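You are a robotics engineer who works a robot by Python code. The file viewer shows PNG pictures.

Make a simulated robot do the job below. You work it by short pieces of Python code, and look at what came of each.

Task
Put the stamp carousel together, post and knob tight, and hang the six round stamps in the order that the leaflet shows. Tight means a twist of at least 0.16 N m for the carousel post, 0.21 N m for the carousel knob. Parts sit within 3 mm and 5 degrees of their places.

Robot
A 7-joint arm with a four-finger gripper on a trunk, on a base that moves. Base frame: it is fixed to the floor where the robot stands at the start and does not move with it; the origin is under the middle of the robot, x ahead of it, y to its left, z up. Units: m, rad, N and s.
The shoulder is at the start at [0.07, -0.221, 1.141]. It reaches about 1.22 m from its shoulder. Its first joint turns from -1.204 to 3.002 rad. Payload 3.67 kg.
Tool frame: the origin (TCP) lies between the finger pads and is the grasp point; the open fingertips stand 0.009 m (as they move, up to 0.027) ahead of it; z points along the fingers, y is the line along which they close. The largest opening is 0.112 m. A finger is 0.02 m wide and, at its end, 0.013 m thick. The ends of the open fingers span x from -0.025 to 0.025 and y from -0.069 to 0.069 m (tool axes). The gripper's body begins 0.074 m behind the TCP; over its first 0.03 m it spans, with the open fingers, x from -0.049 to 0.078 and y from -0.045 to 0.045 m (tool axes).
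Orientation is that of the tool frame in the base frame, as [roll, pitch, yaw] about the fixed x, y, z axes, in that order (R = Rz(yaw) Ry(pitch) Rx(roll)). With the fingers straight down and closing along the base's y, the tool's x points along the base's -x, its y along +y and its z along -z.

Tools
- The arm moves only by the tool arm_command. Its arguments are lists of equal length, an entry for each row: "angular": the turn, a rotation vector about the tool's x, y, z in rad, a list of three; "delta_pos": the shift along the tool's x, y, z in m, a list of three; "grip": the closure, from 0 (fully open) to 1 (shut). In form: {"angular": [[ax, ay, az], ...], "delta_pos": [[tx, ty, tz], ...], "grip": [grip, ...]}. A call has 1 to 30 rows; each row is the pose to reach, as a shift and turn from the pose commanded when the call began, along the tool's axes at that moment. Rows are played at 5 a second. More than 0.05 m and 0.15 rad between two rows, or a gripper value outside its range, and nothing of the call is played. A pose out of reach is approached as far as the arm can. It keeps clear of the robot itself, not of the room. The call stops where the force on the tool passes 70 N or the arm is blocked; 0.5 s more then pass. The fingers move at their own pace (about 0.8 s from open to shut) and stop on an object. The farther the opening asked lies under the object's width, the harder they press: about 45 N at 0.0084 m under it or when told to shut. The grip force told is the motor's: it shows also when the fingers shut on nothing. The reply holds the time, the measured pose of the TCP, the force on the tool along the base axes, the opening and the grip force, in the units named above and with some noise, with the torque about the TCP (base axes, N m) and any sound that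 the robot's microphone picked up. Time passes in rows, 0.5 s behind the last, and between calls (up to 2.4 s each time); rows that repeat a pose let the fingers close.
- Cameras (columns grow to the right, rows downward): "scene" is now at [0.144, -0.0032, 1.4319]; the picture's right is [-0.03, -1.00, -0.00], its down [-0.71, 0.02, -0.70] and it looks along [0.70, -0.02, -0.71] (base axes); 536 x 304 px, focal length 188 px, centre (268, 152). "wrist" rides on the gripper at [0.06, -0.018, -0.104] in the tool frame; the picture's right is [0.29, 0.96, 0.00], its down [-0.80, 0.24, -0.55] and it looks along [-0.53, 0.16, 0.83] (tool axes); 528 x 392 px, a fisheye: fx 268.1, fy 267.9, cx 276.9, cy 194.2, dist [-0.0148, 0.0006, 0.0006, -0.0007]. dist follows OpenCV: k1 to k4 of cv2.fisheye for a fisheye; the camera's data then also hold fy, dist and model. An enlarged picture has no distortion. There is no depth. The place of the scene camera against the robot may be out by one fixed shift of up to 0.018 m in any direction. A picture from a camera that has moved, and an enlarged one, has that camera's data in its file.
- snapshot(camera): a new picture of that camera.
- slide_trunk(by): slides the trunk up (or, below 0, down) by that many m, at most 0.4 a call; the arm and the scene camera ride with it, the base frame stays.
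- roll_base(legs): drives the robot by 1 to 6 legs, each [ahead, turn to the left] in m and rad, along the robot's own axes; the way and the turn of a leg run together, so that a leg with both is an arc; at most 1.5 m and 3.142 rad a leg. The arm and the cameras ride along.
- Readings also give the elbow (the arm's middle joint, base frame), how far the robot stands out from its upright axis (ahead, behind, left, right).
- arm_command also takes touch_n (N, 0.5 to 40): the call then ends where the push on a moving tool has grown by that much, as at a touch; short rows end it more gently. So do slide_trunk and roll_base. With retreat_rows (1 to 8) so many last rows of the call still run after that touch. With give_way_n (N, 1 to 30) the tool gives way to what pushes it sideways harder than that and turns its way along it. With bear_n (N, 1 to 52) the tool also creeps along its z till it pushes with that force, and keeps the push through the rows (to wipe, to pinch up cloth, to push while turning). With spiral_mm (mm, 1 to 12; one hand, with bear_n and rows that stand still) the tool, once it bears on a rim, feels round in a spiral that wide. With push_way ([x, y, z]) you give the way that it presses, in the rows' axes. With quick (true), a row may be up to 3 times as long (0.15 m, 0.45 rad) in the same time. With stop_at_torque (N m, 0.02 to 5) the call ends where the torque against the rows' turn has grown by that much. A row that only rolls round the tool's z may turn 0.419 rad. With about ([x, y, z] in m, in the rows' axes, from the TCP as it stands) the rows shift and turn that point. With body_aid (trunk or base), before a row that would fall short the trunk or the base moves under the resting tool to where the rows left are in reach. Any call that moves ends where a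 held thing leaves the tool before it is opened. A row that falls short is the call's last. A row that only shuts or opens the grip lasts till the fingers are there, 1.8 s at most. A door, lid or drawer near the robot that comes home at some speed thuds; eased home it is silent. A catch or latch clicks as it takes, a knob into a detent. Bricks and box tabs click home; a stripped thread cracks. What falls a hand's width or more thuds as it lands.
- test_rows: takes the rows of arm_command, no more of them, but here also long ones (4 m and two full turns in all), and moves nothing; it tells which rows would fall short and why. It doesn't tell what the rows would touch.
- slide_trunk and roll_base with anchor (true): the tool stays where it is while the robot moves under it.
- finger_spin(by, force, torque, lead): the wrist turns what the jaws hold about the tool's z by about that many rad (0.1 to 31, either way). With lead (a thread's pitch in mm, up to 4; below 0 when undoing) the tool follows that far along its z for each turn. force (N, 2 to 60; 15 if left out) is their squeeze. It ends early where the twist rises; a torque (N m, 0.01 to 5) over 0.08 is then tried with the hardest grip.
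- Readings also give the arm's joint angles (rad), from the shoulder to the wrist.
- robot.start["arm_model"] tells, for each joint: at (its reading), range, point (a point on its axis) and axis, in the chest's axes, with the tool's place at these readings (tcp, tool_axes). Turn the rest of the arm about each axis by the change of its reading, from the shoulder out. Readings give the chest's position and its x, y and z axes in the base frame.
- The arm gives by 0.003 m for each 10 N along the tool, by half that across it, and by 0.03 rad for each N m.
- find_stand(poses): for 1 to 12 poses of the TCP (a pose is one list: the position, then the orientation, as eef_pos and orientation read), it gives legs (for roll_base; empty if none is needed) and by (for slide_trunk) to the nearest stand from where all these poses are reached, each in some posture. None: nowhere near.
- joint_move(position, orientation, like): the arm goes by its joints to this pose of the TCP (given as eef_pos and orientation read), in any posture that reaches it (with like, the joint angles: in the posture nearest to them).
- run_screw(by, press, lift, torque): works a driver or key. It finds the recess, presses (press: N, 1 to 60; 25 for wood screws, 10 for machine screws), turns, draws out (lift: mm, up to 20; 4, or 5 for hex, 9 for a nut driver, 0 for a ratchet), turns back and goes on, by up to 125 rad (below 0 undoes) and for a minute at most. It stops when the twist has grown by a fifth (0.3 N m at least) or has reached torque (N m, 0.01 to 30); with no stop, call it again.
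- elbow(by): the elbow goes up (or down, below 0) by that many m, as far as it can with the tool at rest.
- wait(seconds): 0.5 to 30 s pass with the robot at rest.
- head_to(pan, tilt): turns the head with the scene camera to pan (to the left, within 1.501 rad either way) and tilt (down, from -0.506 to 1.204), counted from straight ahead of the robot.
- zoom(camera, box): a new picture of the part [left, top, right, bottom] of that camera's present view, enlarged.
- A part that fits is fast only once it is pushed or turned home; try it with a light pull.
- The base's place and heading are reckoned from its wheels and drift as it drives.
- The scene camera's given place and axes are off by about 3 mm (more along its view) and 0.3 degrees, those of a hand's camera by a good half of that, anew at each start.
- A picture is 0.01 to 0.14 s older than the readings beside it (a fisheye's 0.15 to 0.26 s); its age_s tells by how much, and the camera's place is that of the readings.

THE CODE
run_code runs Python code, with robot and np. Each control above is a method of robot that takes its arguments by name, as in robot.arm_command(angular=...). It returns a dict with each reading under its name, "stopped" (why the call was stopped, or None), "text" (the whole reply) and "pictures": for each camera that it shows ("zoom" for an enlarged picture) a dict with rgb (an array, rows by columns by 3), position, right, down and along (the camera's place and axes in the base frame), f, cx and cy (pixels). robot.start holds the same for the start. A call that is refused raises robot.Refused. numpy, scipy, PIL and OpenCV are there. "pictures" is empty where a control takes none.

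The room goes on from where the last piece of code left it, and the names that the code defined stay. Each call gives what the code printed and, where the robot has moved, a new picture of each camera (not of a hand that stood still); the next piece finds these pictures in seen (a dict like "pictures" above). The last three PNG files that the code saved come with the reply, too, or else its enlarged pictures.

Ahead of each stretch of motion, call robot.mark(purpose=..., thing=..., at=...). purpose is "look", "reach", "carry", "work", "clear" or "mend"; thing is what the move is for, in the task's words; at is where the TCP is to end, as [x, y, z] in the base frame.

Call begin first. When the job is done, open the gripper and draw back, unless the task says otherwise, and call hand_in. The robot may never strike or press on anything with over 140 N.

Request:
begin()

```text
The code runs in /workdir/runs/start0.
time_s: 0.0
eef_pos: [0.445, 0.3022, 1.1065]
orientation: [-3.141, 0.001, 3.139]
wrist_force: [-0.5, -0.7, -0.7]
wrist_torque: [-0.03, -0.01, 0.01]
grip_width: 0.1121
grasp_force: 0.1
joint angles: [2.051, -0.033, 1.557, 1.822, 2.032, 1.429, -1.321]
elbow: [0.5292, -0.1672, 1.3801]
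trunk travel left (down, up): [-0.589, 0.251]
robot x, y, heading: [0.0005, 0.0033, 0.003]
stands out: [0.62, 0.28, 0.382, 0.3]
chest position: [0.0006, 0.0003, 1.1415]
chest axes: [[1.0, 0.0, -0.0002], [0.0, 1.0, 0.0001], [0.0002, -0.0001, 1.0]]
head pan, tilt: [-0.033, 0.791]
at 0 s; pictures: scene, wrist
```

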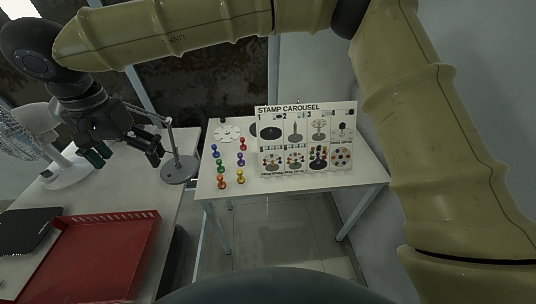

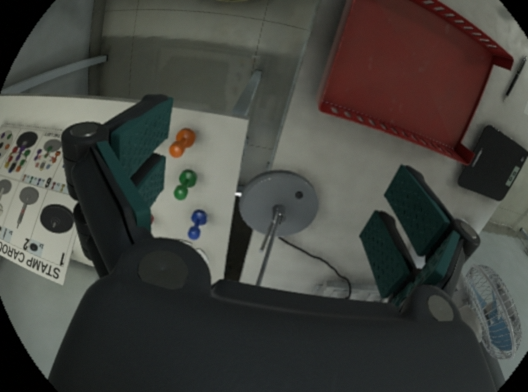

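```python
import json
for k,v in robot.start.items():
    if k not in ('pictures','text'): print(k, v)
print(robot.start['text'])
for k,v in robot.start['pictures'].items():
    print(k, {a:b for a,b in v.items() if a!='rgb'})
r=robot.zoom(camera='scene', box=[250,95,365,185])
r=robot.zoom(camera='scene', box=[190,105,290,200])
```

```text
stopped None
time_s 0.0
eef_pos [0.445, 0.3022, 1.1065]
orientation [-3.141, 0.001, 3.139]
wrist_force [-0.5, -0.7, -0.7]
wrist_torque [-0.03, -0.01, 0.01]
grip_width 0.1121
grasp_force 0.1
joint angles [2.051, -0.033, 1.557, 1.822, 2.032, 1.429, -1.321]
elbow [0.5292, -0.1672, 1.3801]
trunk travel left (down, up) [-0.589, 0.251]
robot x, y, heading [0.0005, 0.0033, 0.003]
stands out [0.62, 0.28, 0.382, 0.3]
chest position [0.0006, 0.0003, 1.1415]
chest axes [[1.0, 0.0, -0.0002], [0.0, 1.0, 0.0001], [0.0002, -0.0001, 1.0]]
head pan, tilt [-0.033, 0.791]
arm_model {'at': [2.05059, -0.03334, 1.55718, 1.8223, 2.03087, 1.42873, -1.32156], 'range': [[-1.15192, 2.96706], [-0.40143, 2.56563], [-2.56563, 2.56563], [0.03491, 2.51327], [-2.86234, 2.86234], [-2.00713, 2.00713], [-3.00197, 3.00197]], 'point': [[0.0698, -0.1361, 0.0001], [0.0698, -0.2214, 0.0001], [0.2081, -0.2162, 0.0721], [0.5299, -0.1676, 0.2391], [0.5238, -0.0099, 0.2335], [0.4444, 0.3033, 0.1873], [0.4445, 0.3033, 0.1323]], 'axis': [[0.0, -1.0, 0.0001], [0.4618, -0.0001, -0.887], [0.8865, 0.0333, 0.4616], [-0.4622, 0.0137, 0.8867], [-0.2431, 0.9596, -0.1415], [-0.9694, -0.2457, -0.0008], [0.0007, 0.0002, -1.0]], 'slides': [False, False, False, False, False, False, False], 'tcp': [0.4446, 0.3034, -0.0342], 'tool_axes': [[-1.0, 0.0009, -0.0007], [0.0009, 1.0, 0.0002], [0.0007, 0.0002, -1.0]]}
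time_s: 0.0
eef_pos: [0.445, 0.3022, 1.1065]
orientation: [-3.141, 0.001, 3.139]
wrist_force: [-0.5, -0.7, -0.7]
wrist_torque: [-0.03, -0.01, 0.01]
grip_width: 0.1121
grasp_force: 0.1
joint angles: [2.051, -0.033, 1.557, 1.822, 2.032, 1.429, -1.321]
elbow: [0.5292, -0.1672, 1.3801]
trunk travel left (down, up): [-0.589, 0.251]
robot x, y, heading: [0.0005, 0.0033, 0.003]
stands out: [0.62, 0.28, 0.382, 0.3]
chest position: [0.0006, 0.0003, 1.1415]
chest axes: [[1.0, 0.0, -0.0002], [0.0, 1.0, 0.0001], [0.0002, -0.0001, 1.0]]
head pan, tilt: [-0.033, 0.791]
scene {'position': array([ 0.144 , -0.0032,  1.4319]), 'right': array([-3.250e-02, -9.995e-01, -1.000e-04]), 'down': array([-0.7103,  0.0231, -0.7035]), 'along': array([ 0.7031, -0.0228, -0.7107]), 'f': 187.5, 'cx': 268.0, 'cy': 152.0, 'age_s': 0.014}
wrist {'position': array([0.3861, 0.2863, 1.2107]), 'right': array([-2.874e-01,  9.578e-01, -3.000e-04]), 'down': array([0.7968, 0.2393, 0.5549]), 'along': array([ 0.5315,  0.1592, -0.8319]), 'f': 268.1, 'cx': 276.9, 'cy': 194.2, 'fy': 267.9, 'dist': array([-0.0148,  0.0006,  0.0006, -0.0007]), 'model': 'fisheye', 'age_s': 0.236}
at 0 s; pictures: 002_zoom.png, 003_zoom.png
```

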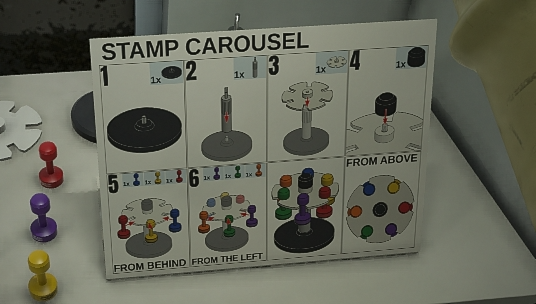

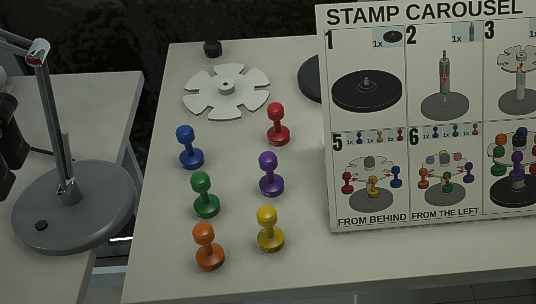

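```python
from PIL import Image
import cv2
def zz(box,cam='scene'):
    r=robot.zoom(camera=cam, box=box)
    return r['pictures']['zoom']
def save(img,name,scale=1):
    if scale!=1: img=cv2.resize(img,None,fx=scale,fy=scale,interpolation=cv2.INTER_CUBIC)
    Image.fromarray(img).save(name)
a=zz([255,108,311,146]); b=zz([305,105,361,143]); c=zz([256,142,312,180]); d=zz([303,138,359,176])
print(a['rgb'].shape, {k:v for k,v in a.items() if k!='rgb'})
save(np.hstack([a['rgb'],b['rgb']]),'top.png',1.7)
save(c['rgb'],'c.png',2.5)
save(d['rgb'],'d.png',2.5)
```

```text
(304, 536, 3) {'position': array([ 0.144 , -0.0032,  1.4319]), 'right': array([-3.250e-02, -9.995e-01, -1.000e-04]), 'down': array([-0.7103,  0.0231, -0.7035]), 'along': array([ 0.7031, -0.0228, -0.7107]), 'f': 1500.0, 'cx': 148.0, 'cy': 352.0, 'age_s': 0.014}
at 0 s; pictures: top.png, c.png, d.png
```

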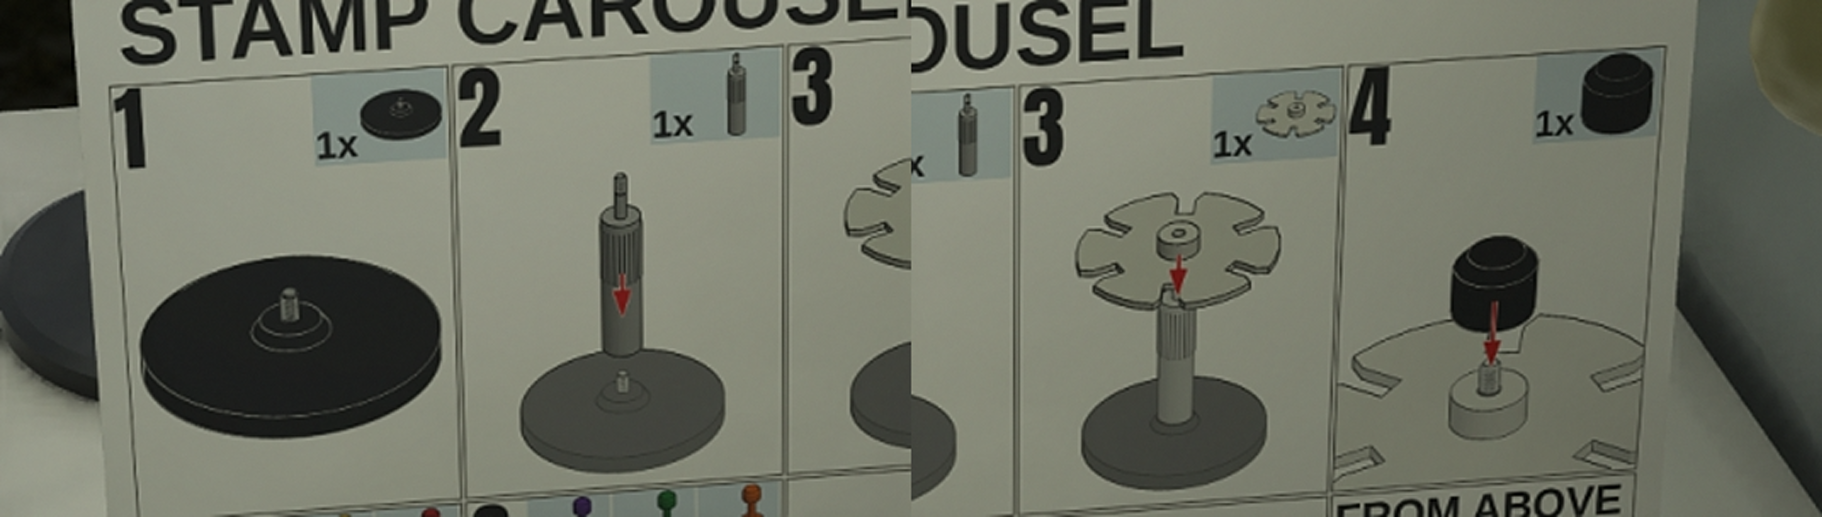

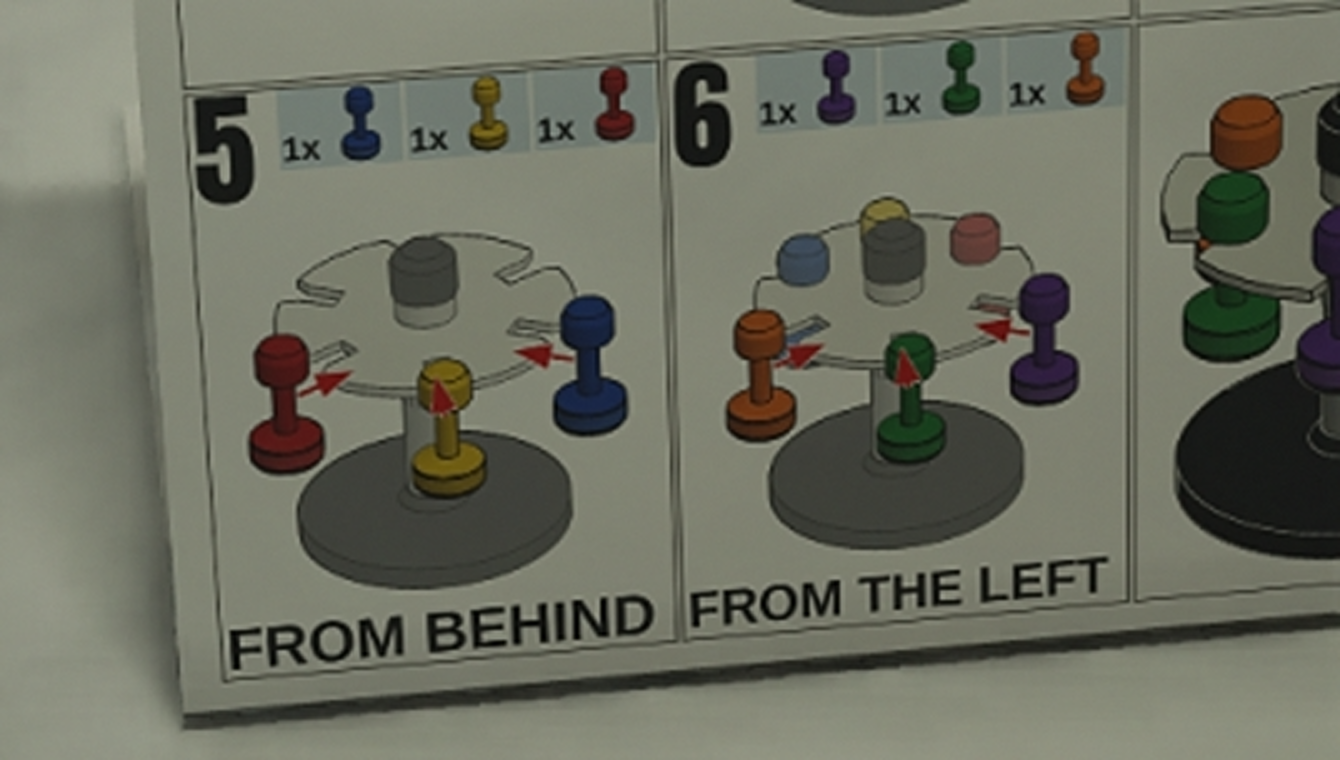

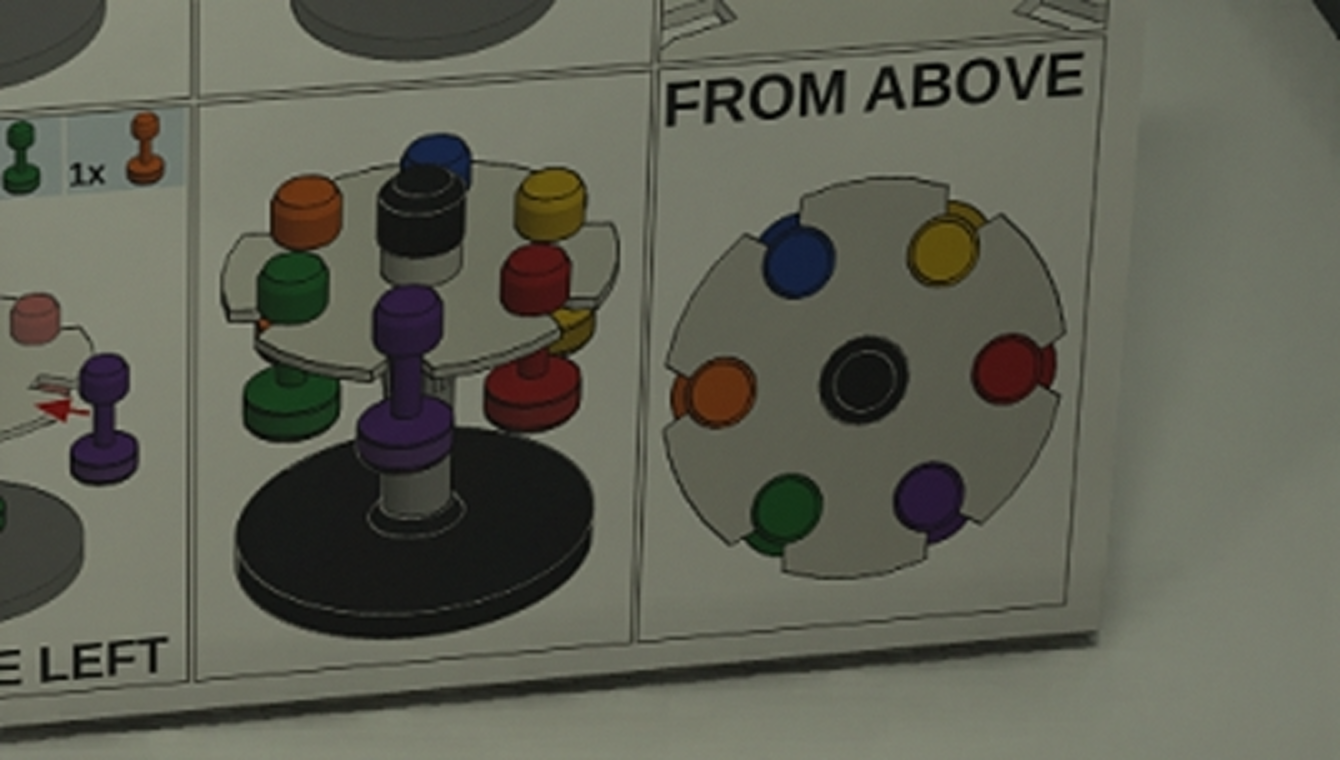

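```python
s1=zz([205,110,270,147]); s2=zz([200,135,290,195])
w1=zz([130,100,270,300],'wrist')
save(s1['rgb'],'s1.png',2.5); save(s2['rgb'],'s2.png',2.5); save(w1['rgb'],'w1.png',2.5)
for p in (s1,s2,w1): print(p['rgb'].shape,{k:v for k,v in p.items() if k!='rgb'})
```

```text
(304, 536, 3) {'position': array([ 0.144 , -0.0032,  1.4319]), 'right': array([-3.250e-02, -9.995e-01, -1.000e-04]), 'down': array([-0.7103,  0.0231, -0.7035]), 'along': array([ 0.7031, -0.0228, -0.7107]), 'f': 1540.5, 'cx': 518.6, 'cy': 345.1, 'age_s': 0.014}
(304, 536, 3) {'position': array([ 0.144 , -0.0032,  1.4319]), 'right': array([-3.250e-02, -9.995e-01, -1.000e-04]), 'down': array([-0.7103,  0.0231, -0.7035]), 'along': array([ 0.7031, -0.0228, -0.7107]), 'f': 950.0, 'cx': 384.5, 'cy': 86.1, 'age_s': 0.014}
(528, 528, 3) {'position': array([0.3861, 0.2863, 1.2107]), 'right': array([-2.874e-01,  9.578e-01, -3.000e-04]), 'down': array([0.7968, 0.2393, 0.5549]), 'along': array([ 0.5315,  0.1592, -0.8319]), 'f': 594.7, 'cx': 466.5, 'cy': 246.7, 'age_s': 0.236}
at 0 s; pictures: s1.png, s2.png, w1.png
```

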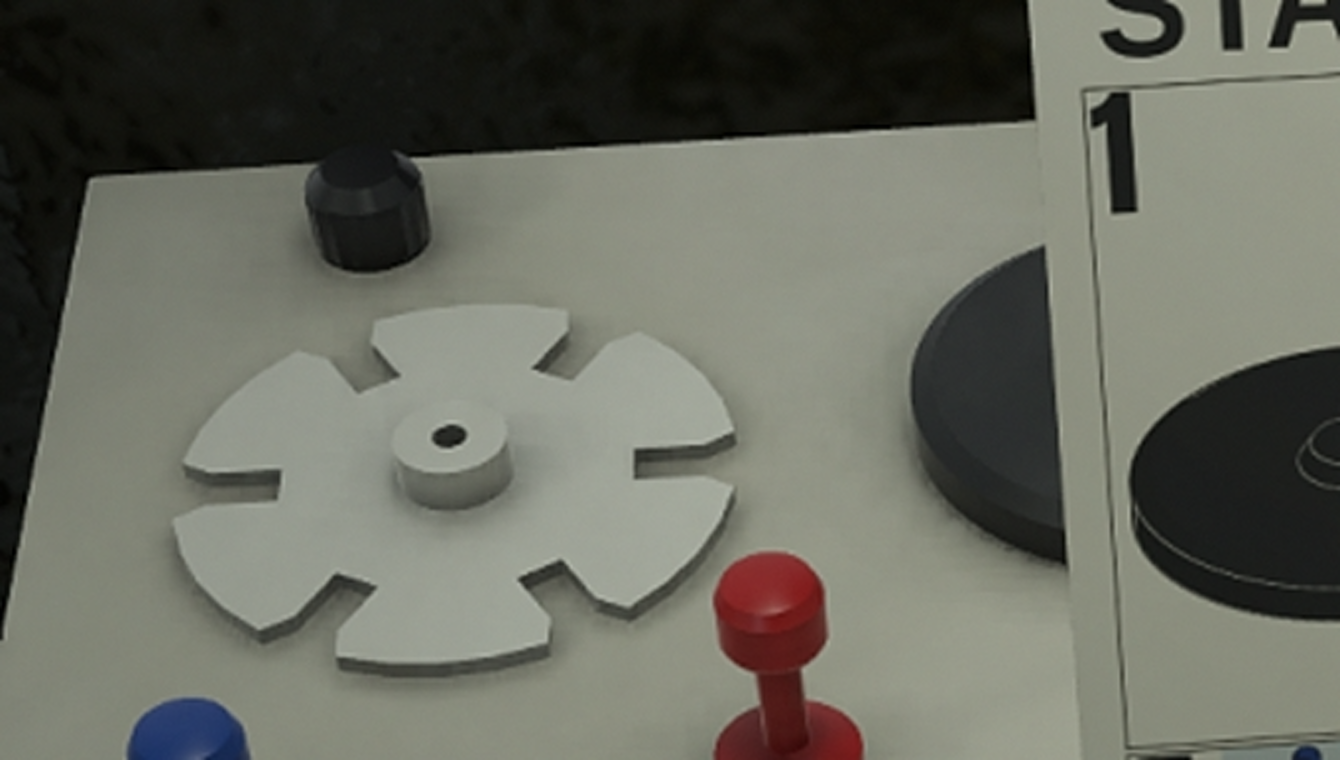

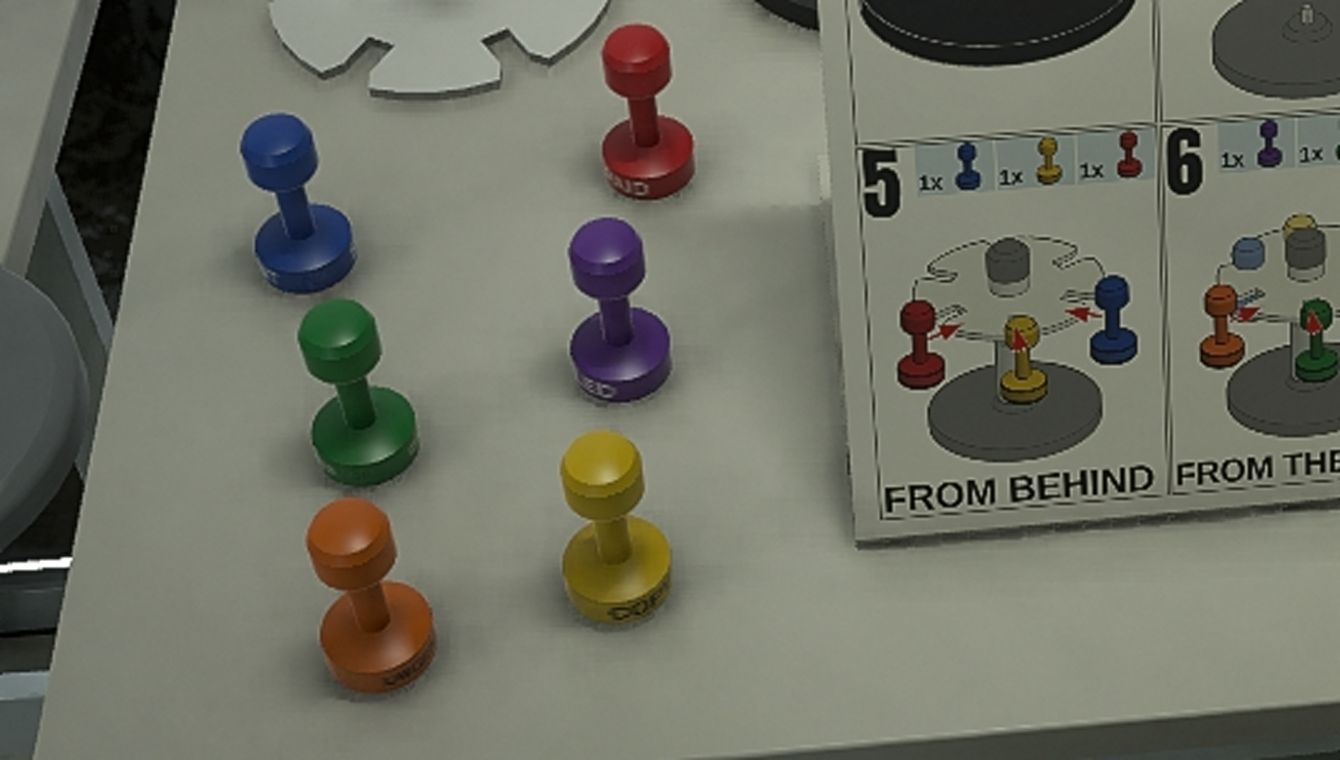

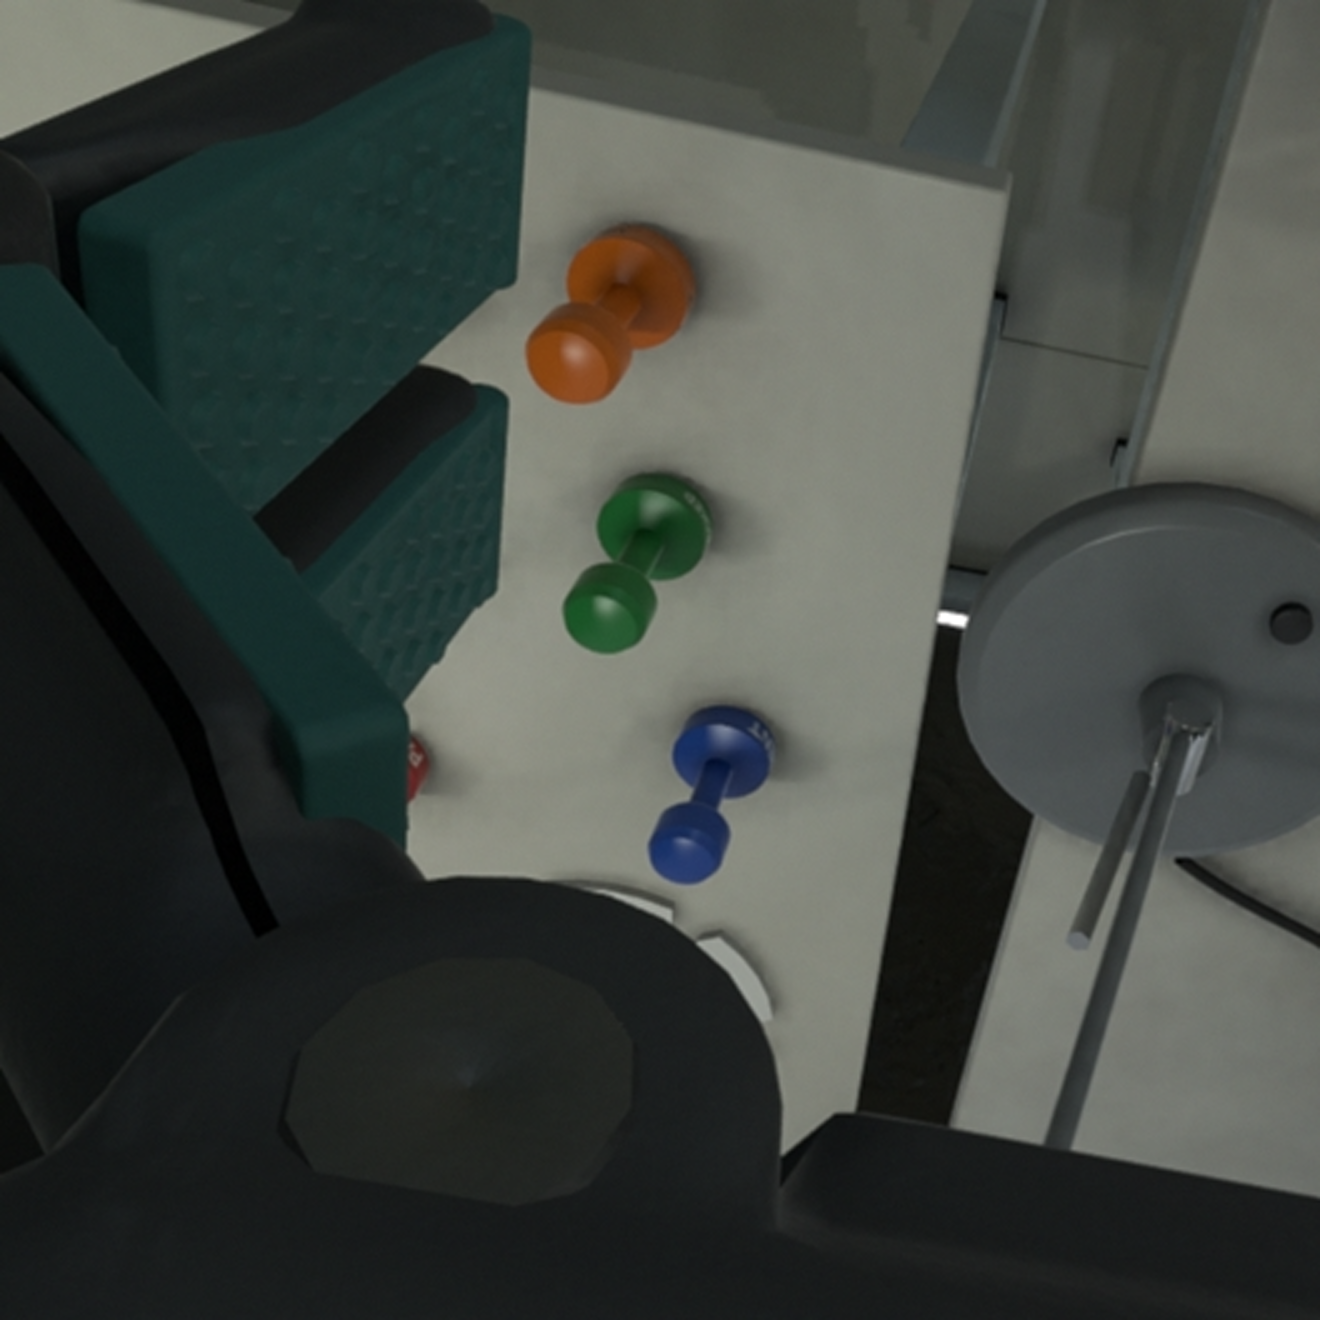

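```python
from scipy.spatial.transform import Rotation as Rot
np.set_printoptions(precision=4,suppress=True,linewidth=160)
def camR(p):
    R=np.stack([p['right'],p['down'],p['along']],1)
    U,S,Vt=np.linalg.svd(R); return U@Vt
def ray(p,u,v,s=1):
    u=u/s; v=v/s
    if p.get('model')=='fisheye':
        K=np.array([[p['f'],0,p['cx']],[0,p['fy'],p['cy']],[0,0,1]])
        xy=cv2.fisheye.undistortPoints(np.array([[[u,v]]],float),K,np.array(p['dist'],float))[0,0]
    else: xy=[(u-p['cx'])/p['f'],(v-p['cy'])/p['f']]
    d=camR(p)@np.array([xy[0],xy[1],1.]); return np.array(p['position'],float),d/np.linalg.norm(d)
def proj(p,X,s=1):
    X=np.atleast_2d(X); c=(X-p['position'])@camR(p)
    if p.get('model')=='fisheye':
        K=np.array([[p['f'],0,p['cx']],[0,p['fy'],p['cy']],[0,0,1]])
        return s*cv2.fisheye.distortPoints((c[:,:2]/c[:,2:])[None].copy(),K,np.array(p['dist'],float))[0]
    return s*(c[:,:2]/c[:,2:]*p['f']+[p['cx'],p['cy']])
def tri(*rs):
    A=np.zeros((3,3));b=np.zeros(3)
    for o,d in rs:
        M=np.eye(3)-np.outer(d,d);A+=M;b+=M@o
    X=np.linalg.solve(A,b)
    return X,[round(float(np.linalg.norm(np.cross(X-o,d))),4) for o,d in rs]
def onz(r,z):
    o,d=r; return o+d*(z-o[2])/d[2]
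for n,a_,b_ in [('orange',(351,543),(579,352)),('green',(339,340),(610,607)),('blue',(279,152),(690,842))]:
    print(n,tri(ray(s2,*a_,2.5),ray(w1,*b_,2.5)))
for n,a_,b_ in [('orange',(378,637),(632,286)),('green',(365,436),(656,526)),('blue',(305,248),(724,752))]:
    print(n,'foot',tri(ray(s2,*a_,2.5),ray(w1,*b_,2.5)))
s3=zz([275,85,325,115]); save(s3['rgb'],'s3.png',2)
w2=zz([0,90,170,300],'wrist'); save(w2['rgb'],'w2.png',2)
s4=zz([180,80,400,205]); save(s4['rgb'],'s4.png',2.5)
```

```text
orange (array([0.5996, 0.1758, 0.8249]), [0.0045, 0.0045])
green (array([0.685 , 0.1919, 0.8248]), [0.005, 0.005])
blue (array([0.7792, 0.2276, 0.8235]), [0.0054, 0.0054])
orange foot (array([0.5989, 0.1759, 0.7754]), [0.0041, 0.0041])
green foot (array([0.6841, 0.192 , 0.7753]), [0.0047, 0.0047])
blue foot (array([0.7765, 0.2273, 0.776 ]), [0.0051, 0.0051])
at 0 s; pictures: s3.png, w2.png, s4.png
```

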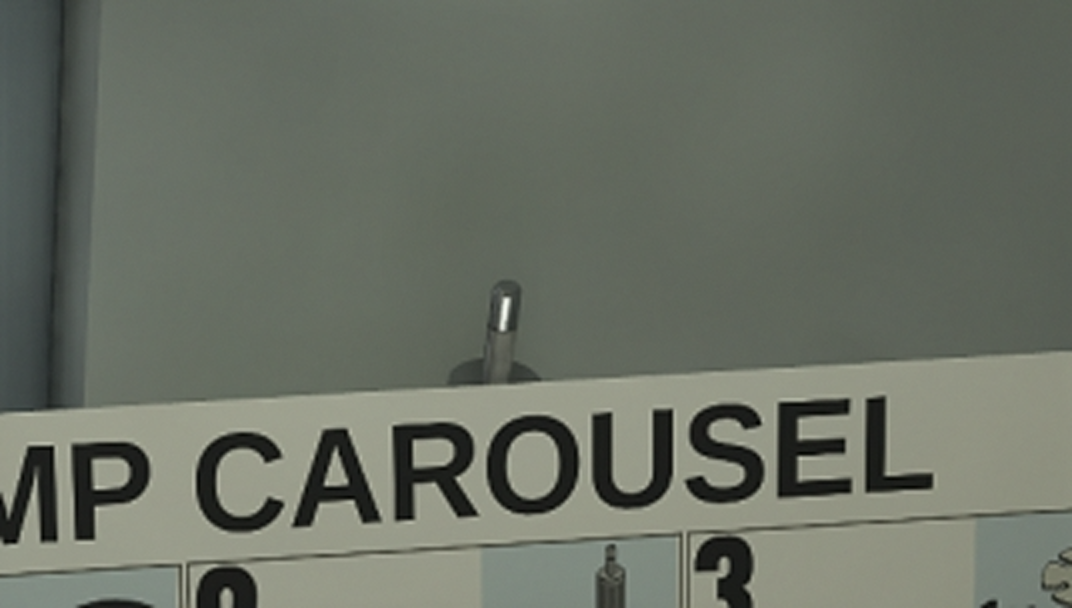

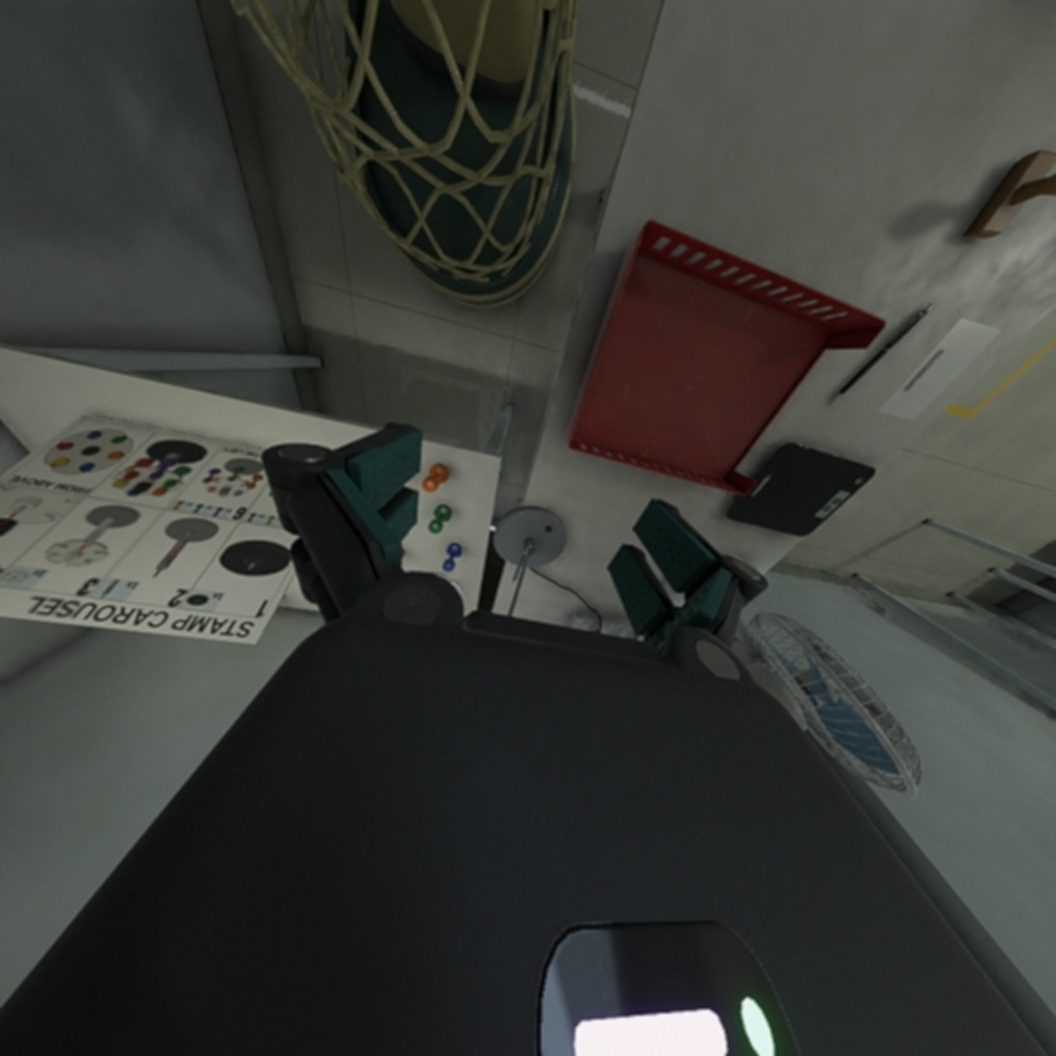

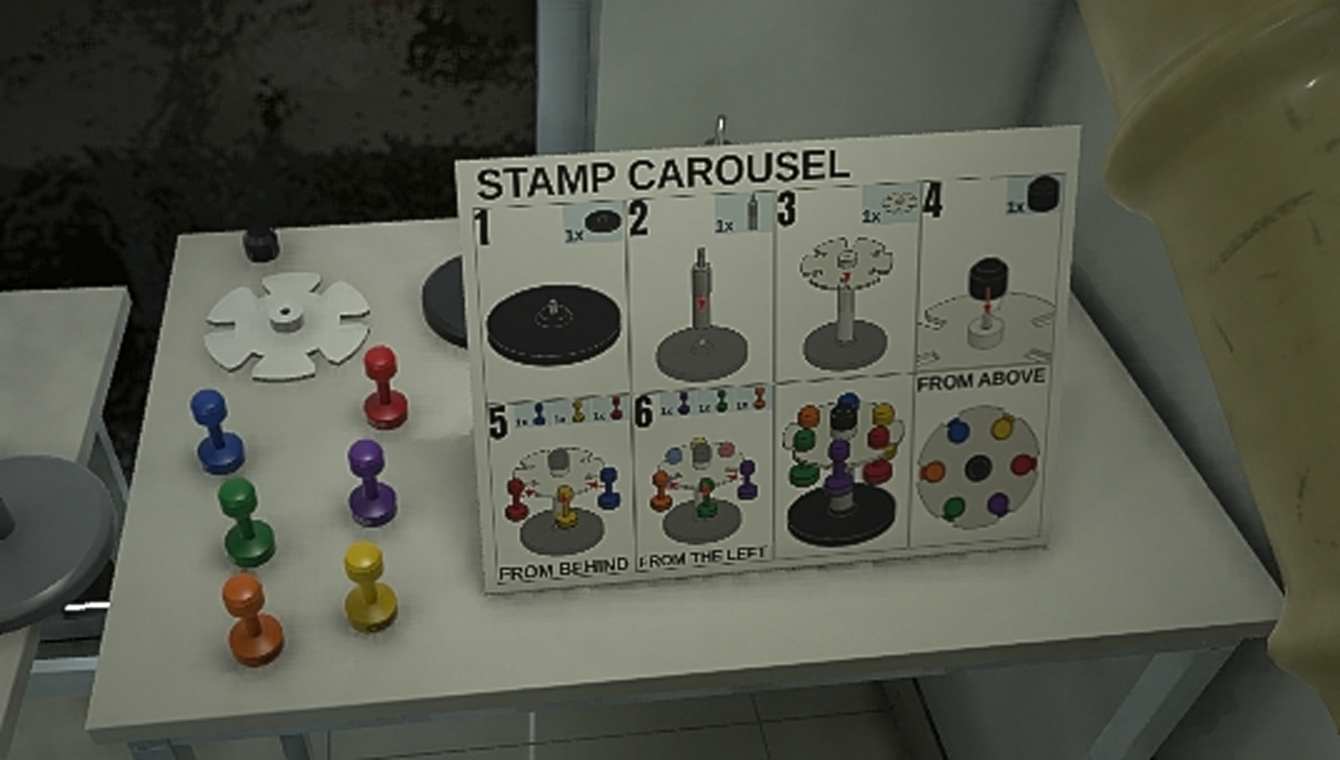

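```python
zt=0.758
for n,uv in dict(FL=(86,730),BL=(179,235),FR=(1290,620),R=(1075,295),leafL=(487,594),leafR=(1047,546),knob=(262,250),wheel=(287,325),baseL=(423,308)).items():
    print(n,onz(ray(s4,*uv,2.5),zt))
print('leaf top left',tri(ray(s4,455,160,2.5),ray(w2,256,644,2)))
print('wheel L/R',onz(ray(s1,180,490,2.5),zt+.004),onz(ray(s1,737,460,2.5),zt+.004))
o,d=ray(s3,507,283,2)
for z in (0.88,0.9,0.92,0.94): print('post tip',onz((o,d),z))
w0=robot.start['pictures']['wrist']
print('leaf top left',tri(ray(s4,455,160,2.5),ray(w0,63,285)))
print('leaf bottom right',tri(ray(s4,1047,546,2.5),ray(w2,85,414,2)))
X,_=tri(ray(s4,455,160,2.5),ray(w2,256,644,2))
print('leaf top right',onz(ray(s4,1081,126,2.5),X[2]))
for P in ([0.95,-0.2,0.86],[0.95,0.0,0.86],[1.03,0.24,0.78],[0.92,0.19,0.78]):
    print(P,robot.find_stand(poses=[P+[np.pi,0,np.pi]])['text'])
s5=zz([0,0,268,152]); save(s5['rgb'],'s5.png',2)
s6=zz([134,152,402,304]); save(s6['rgb'],'s6.png',2)
s7=zz([60,60,230,200]); save(s7['rgb'],'s7.png',2)
```

```text
FL [0.5478 0.2826 0.758 ]
BL [1.1103 0.3263 0.758 ]
FR [ 0.6091 -0.5598  0.758 ]
R [ 0.9847 -0.5422  0.758 ]
leafL [0.651  0.0165 0.758 ]
leafR [ 0.6823 -0.4092  0.758 ]
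knob [1.082  0.2391 0.758 ]
wheel [0.9644 0.2001 0.758 ]
baseL [0.9852 0.0757 0.758 ]
leaf top left (array([0.7943, 0.0277, 1.0267]), [0.0052, 0.0052])
wheel L/R [0.9585 0.2728 0.762 ] [0.9664 0.123  0.762 ]
post tip [ 1.1133 -0.2106  0.88  ]
post tip [ 1.0782 -0.2031  0.9   ]
post tip [ 1.043  -0.1956  0.92  ]
post tip [ 1.0079 -0.1881  0.94  ]
leaf top left (array([0.7928, 0.0275, 1.0271]), [0.0057, 0.0057])
leaf bottom right (array([ 0.6688, -0.4009,  0.7676]), [0.0047, 0.0047])
leaf top right [ 0.8334 -0.3993  1.0267]
[0.95, -0.2, 0.86] legs: [[0.075, 0.0]]
by: 0.0
[0.95, 0.0, 0.86] legs: [[0.15, 0.0]]
by: 0.0
[1.03, 0.24, 0.78] legs: [[0.0, 0.244], [0.3092, 0.0], [0.0, -0.244]]
by: 0.0
[0.92, 0.19, 0.78] legs: [[0.0, 0.464], [0.1677, 0.0], [0.0, -0.464]]
by: 0.0
at 0 s; pictures: scene, wrist, s5.png, s6.png, s7.png
```

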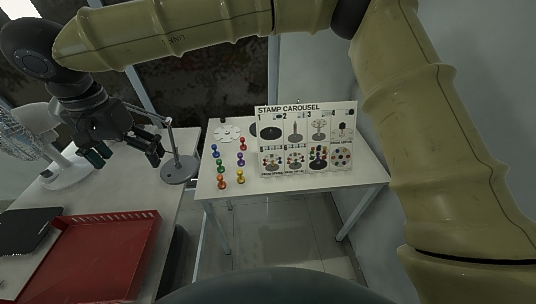

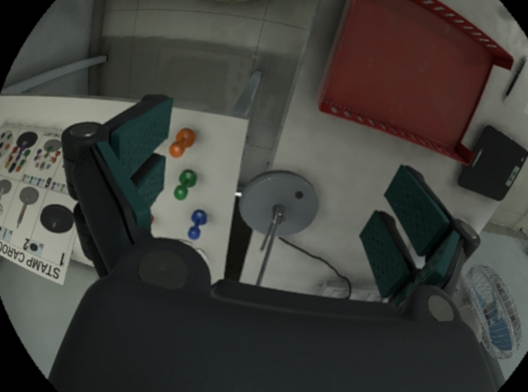

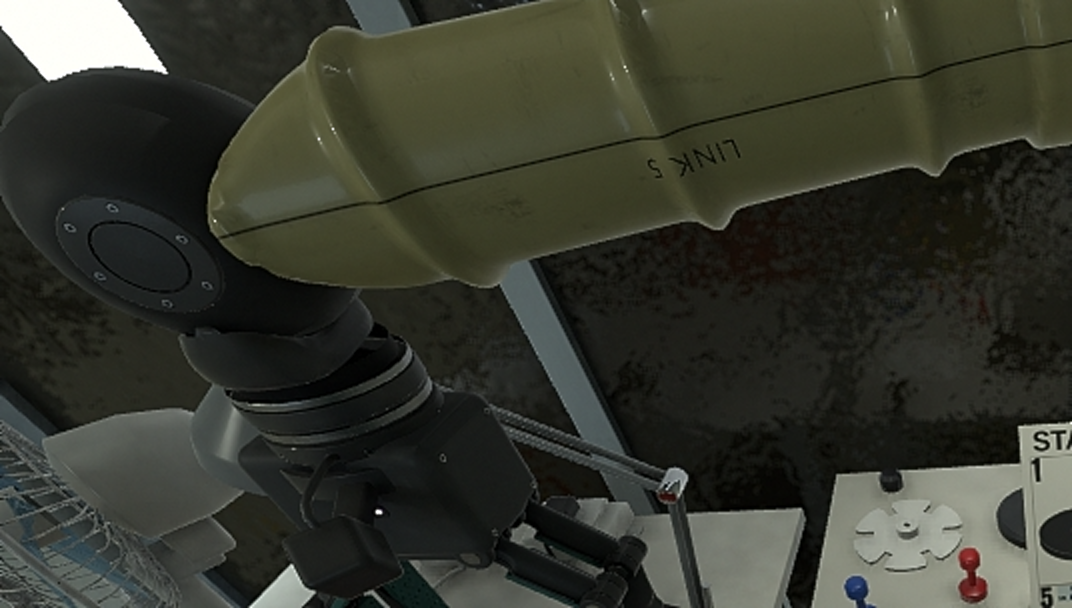

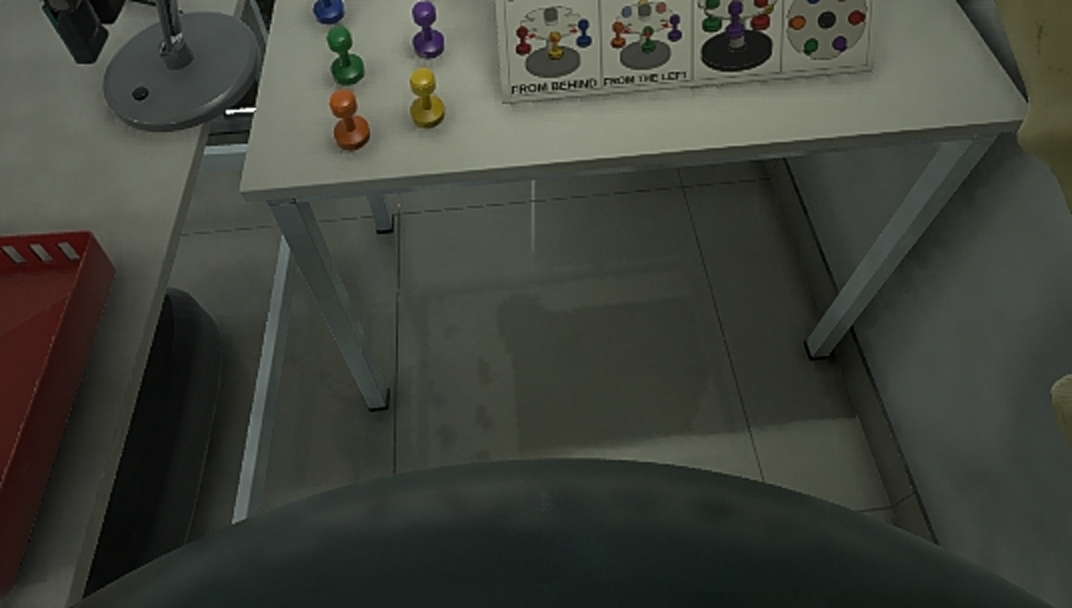

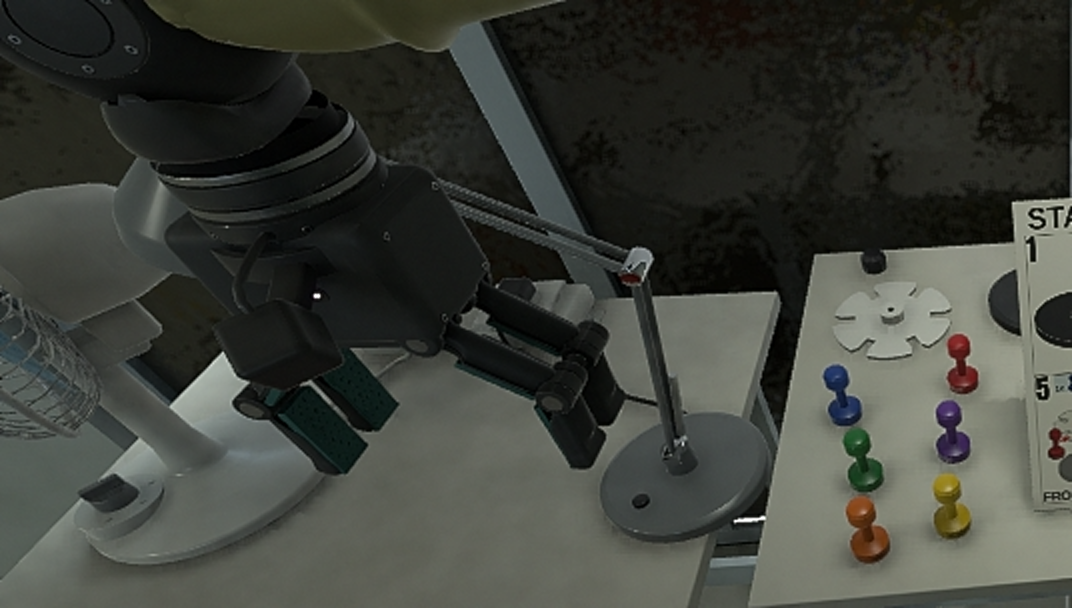

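```python
for z in (0.02,0.1,0.2,0.3,0.4,0.6,0.76): print(z,onz(ray(w2,490,306,2),z),onz(ray(w2,500,85,2),z),onz(ray(w2,575,150,2),z))
# lamp
print('lamp base',tri(ray(s7,680,455,2),ray(w1,1180,710,2.5)))
o,d=ray(s7,636,265,2)
for z in (0.95,1.0,1.05,1.1): print('lamp elbow',onz((o,d),z))
o,d=ray(s7,440,187,2)
for z in (1.0,1.1,1.2): print('lamp arm',onz((o,d),z))
# floor: right wall, table legs
for uv in [(378,405),(818,355),(385,230),(775,200),(890,500),(245,520)]: print(uv,onz(ray(s6,*uv,2),0))
for uv in [(200,150),(130,400),(70,590)]: print('desk',uv,onz(ray(s6,*uv,2),0.76))
am=robot.start['arm_model']
def fk(q,chest_p,chest_axes):
    P=[np.array(p) for p in am['point']];A=[np.array(a) for a in am['axis']];T=np.array(am['tcp']);TA=np.array(am['tool_axes']).T
    for i in range(7):
        R=Rot.from_rotvec(A[i]/np.linalg.norm(A[i])*(q[i]-am['at'][i])).as_matrix();o=P[i].copy()
        for j in range(i+1,7): P[j]=o+R@(P[j]-o);A[j]=R@A[j]
        T=o+R@(T-o);TA=R@TA
    C=np.array(chest_axes).T
    return [np.array(chest_p)+C@p for p in P],np.array(chest_p)+C@T,C@TA
print(fk(robot.start['joint angles'],robot.start['chest position'],robot.start['chest axes']))
print(robot.find_stand(poses=[P+[np.pi,0,np.pi] for P in ([1.03,-0.2,0.86],[0.985,0.0,0.92],[1.08,0.24,0.78],[0.96,0.2,0.78],[0.6,0.176,0.82],[1.09,0,0.92])])['text'])
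```

```text
0.02 [0.2593 0.1053 0.02  ] [-0.1793  0.0401  0.02  ] [-0.1416  0.2698  0.02  ]
0.1 [0.2678 0.1174 0.1   ] [-0.1413  0.0566  0.1   ] [-0.1061  0.2709  0.1   ]
0.2 [0.2785 0.1326 0.2   ] [-0.0938  0.0773  0.2   ] [-0.0618  0.2723  0.2   ]
0.3 [0.2891 0.1478 0.3   ] [-0.0463  0.098   0.3   ] [-0.0175  0.2737  0.3   ]
0.4 [0.2998 0.163  0.4   ] [0.0012 0.1187 0.4   ] [0.0268 0.275  0.4   ]
0.6 [0.3211 0.1934 0.6   ] [0.0961 0.16   0.6   ] [0.1155 0.2778 0.6   ]
0.76 [0.3381 0.2178 0.76  ] [0.1721 0.1931 0.76  ] [0.1864 0.28   0.76  ]
lamp base (array([0.6943, 0.3793, 0.7985]), [0.0076, 0.0076])
lamp elbow [0.8233 0.4074 0.95  ]
lamp elbow [0.7529 0.3648 1.    ]
lamp elbow [0.6824 0.3222 1.05  ]
lamp elbow [0.6119 0.2796 1.1   ]
lamp arm [0.8929 0.6072 1.    ]
lamp arm [0.7195 0.4659 1.1   ]
lamp arm [0.5461 0.3246 1.2   ]
(378, 405) [0.5725 0.2597 0.    ]
(818, 355) [ 0.6306 -0.535   0.    ]
(385, 230) [0.9042 0.2836 0.    ]
(775, 200) [ 0.9463 -0.5374  0.    ]
(890, 500) [ 0.404  -0.5847  0.    ]
(245, 520) [0.4107 0.4521 0.    ]
desk (200, 150) [0.5983 0.3358 0.76  ]
desk (130, 400) [0.3555 0.3251 0.76  ]
desk (70, 590) [0.2314 0.3244 0.76  ]
([array([ 0.0704, -0.1358,  1.1416]), array([ 0.0704, -0.2211,  1.1416]), array([ 0.2087, -0.216 ,  1.2136]), array([ 0.5305, -0.1675,  1.3807]), array([ 0.5245, -0.0098,  1.3751]), array([0.4453, 0.3035, 1.329 ]), array([0.4453, 0.3035, 1.274 ])], array([0.4453, 0.3035, 1.1075]), array([[-1.    ,  0.0023, -0.0001],
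       [ 0.0023,  1.    , -0.0001],
       [ 0.0001, -0.0001, -1.    ]]))
legs: [[0.0, 0.244], [0.3092, 0.0], [0.0, -0.244]]
by: 0.0
at 0 s; pictures: scene, wrist
```

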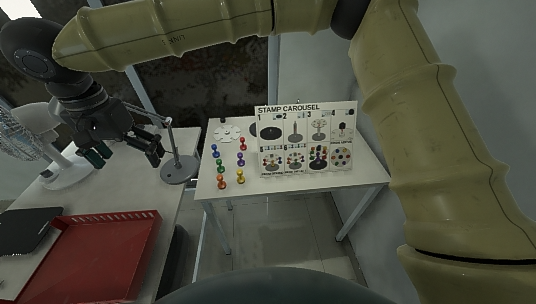

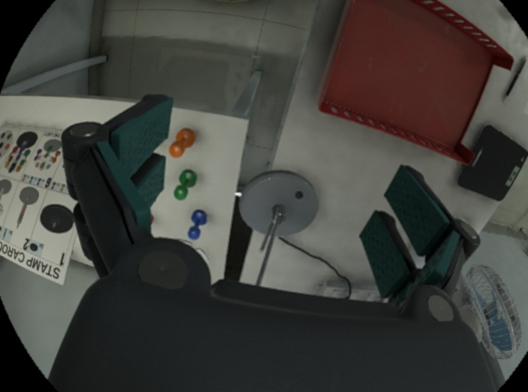

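```python
o1,d1=ray(w1,1188,740,2.5);_,d2=ray(w1,1056,1145,2.5);n=np.cross(d1,d2)
o,d=ray(s7,636,265,2); E=o+d*((o1-o)@n)/(d@n); print('lamp elbow',E)
for uv in [(440,187),(140,200),(120,240),(160,160)]:
    o,d=ray(s7,*uv,2)
    print(uv,[o+d*(x-o[0])/d[0] for x in (0.5,0.6,0.7)])
w3=zz([180,0,330,40],'wrist'); save(w3['rgb'],'w3.png',1.5)
s8=zz([20,30,150,150]); save(s8['rgb'],'s8.png',2)
```

```text
lamp elbow [0.712  0.3401 1.029 ]
(440, 187) [array([0.5   , 0.287 , 1.2266]), array([0.6   , 0.3685, 1.1689]), array([0.7   , 0.45  , 1.1113])]
(140, 200) [array([0.5   , 0.4303, 1.2224]), array([0.6   , 0.5521, 1.1635]), array([0.7   , 0.6738, 1.1047])]
(120, 240) [array([0.5   , 0.4575, 1.2003]), array([0.6   , 0.5869, 1.1352]), array([0.7   , 0.7163, 1.0702])]
(160, 160) [array([0.5   , 0.4051, 1.2429]), array([0.6   , 0.5197, 1.1898]), array([0.7   , 0.6344, 1.1367])]
at 0 s; pictures: w3.png, s8.png
```

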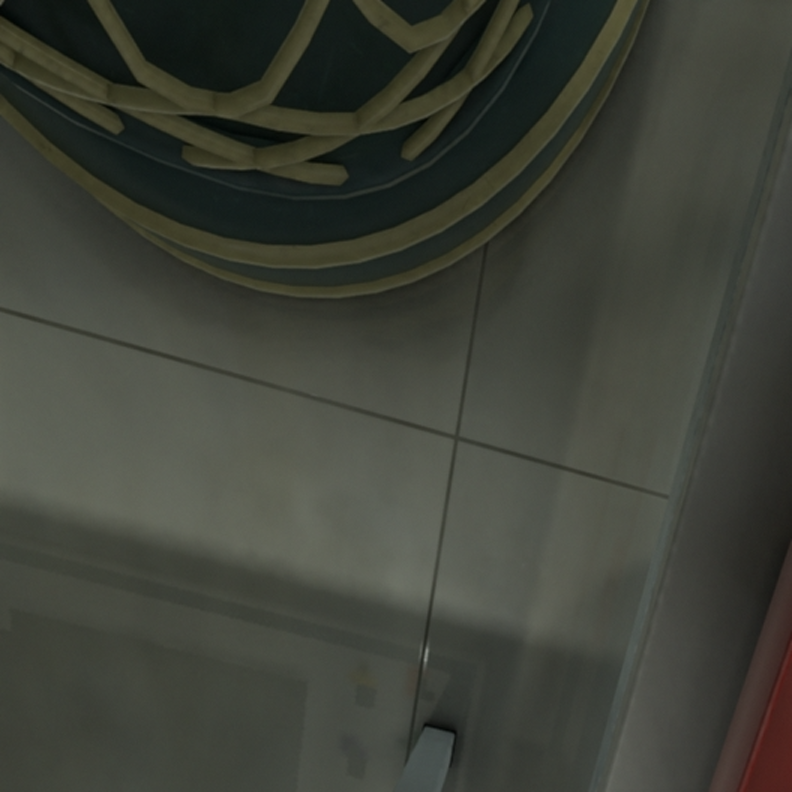

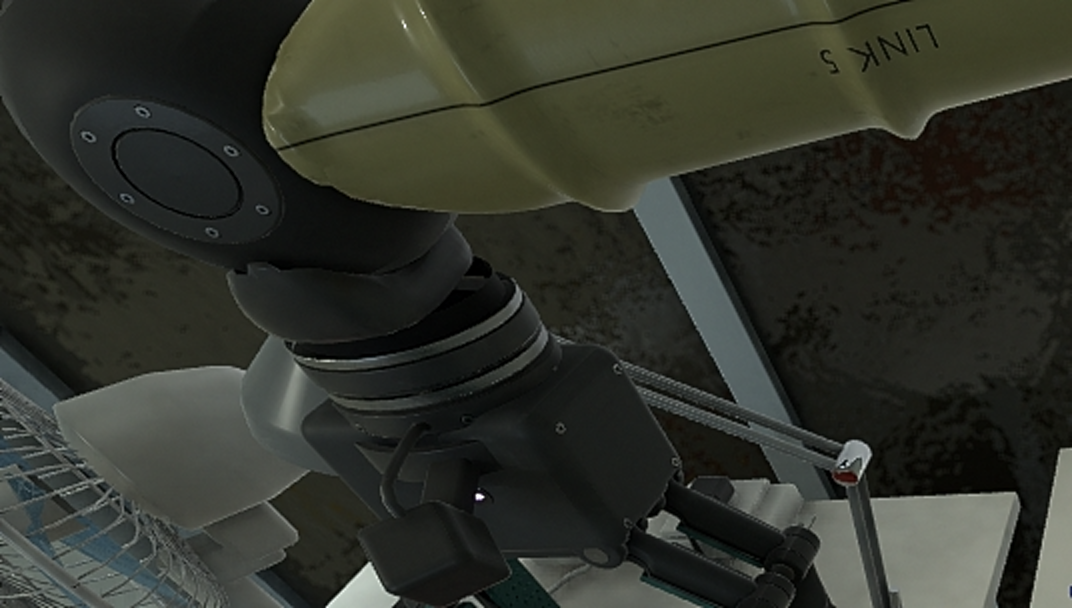

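```python
robot.mark(purpose='reach',thing='carousel post',at=[0.705,0.302,1.267])
r=robot.slide_trunk(by=0.16); print(r['text'])
r=robot.roll_base(legs=[[0.26,0.0]]); print(r['text'])
```

```text
time_s: 2.5
eef_pos: [0.4459, 0.3025, 1.2649]
orientation: [-3.141, 0.001, 3.139]
wrist_force: [0.1, -0.2, 0.1]
wrist_torque: [0.0, 0.0, 0.01]
grip_width: 0.1121
grasp_force: 0.1
joint angles: [2.051, -0.033, 1.555, 1.822, 2.032, 1.428, -1.323]
elbow: [0.5308, -0.1679, 1.5391]
trunk travel left (down, up): [-0.749, 0.091]
robot x, y, heading: [0.0005, 0.0033, 0.003]
stands out: [0.62, 0.28, 0.381, 0.3]
chest position: [0.0003, -0.0006, 1.301]
chest axes: [[1.0, 0.0, -0.0004], [0.0, 1.0, 0.0001], [0.0004, -0.0001, 1.0]]
head pan, tilt: [-0.033, 0.791]
time_s: 4.6
eef_pos: [0.7038, 0.3063, 1.267]
orientation: [3.14, 0.001, -3.14]
wrist_force: [0.0, 0.3, 0.3]
wrist_torque: [-0.01, 0.01, -0.02]
grip_width: 0.1121
grasp_force: 0.1
joint angles: [2.053, -0.035, 1.557, 1.822, 2.032, 1.428, -1.323]
elbow: [0.7915, -0.1638, 1.5381]
trunk travel left (down, up): [-0.749, 0.091]
robot x, y, heading: [0.2632, -0.0008, -0.001]
stands out: [0.618, 0.28, 0.382, 0.3]
chest position: [0.2591, 0.0018, 1.3009]
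chest axes: [[1.0, 0.002, 0.0011], [-0.002, 1.0, 0.0001], [-0.0011, -0.0001, 1.0]]
head pan, tilt: [-0.033, 0.791]
at 5 s; pictures: scene, wrist
```

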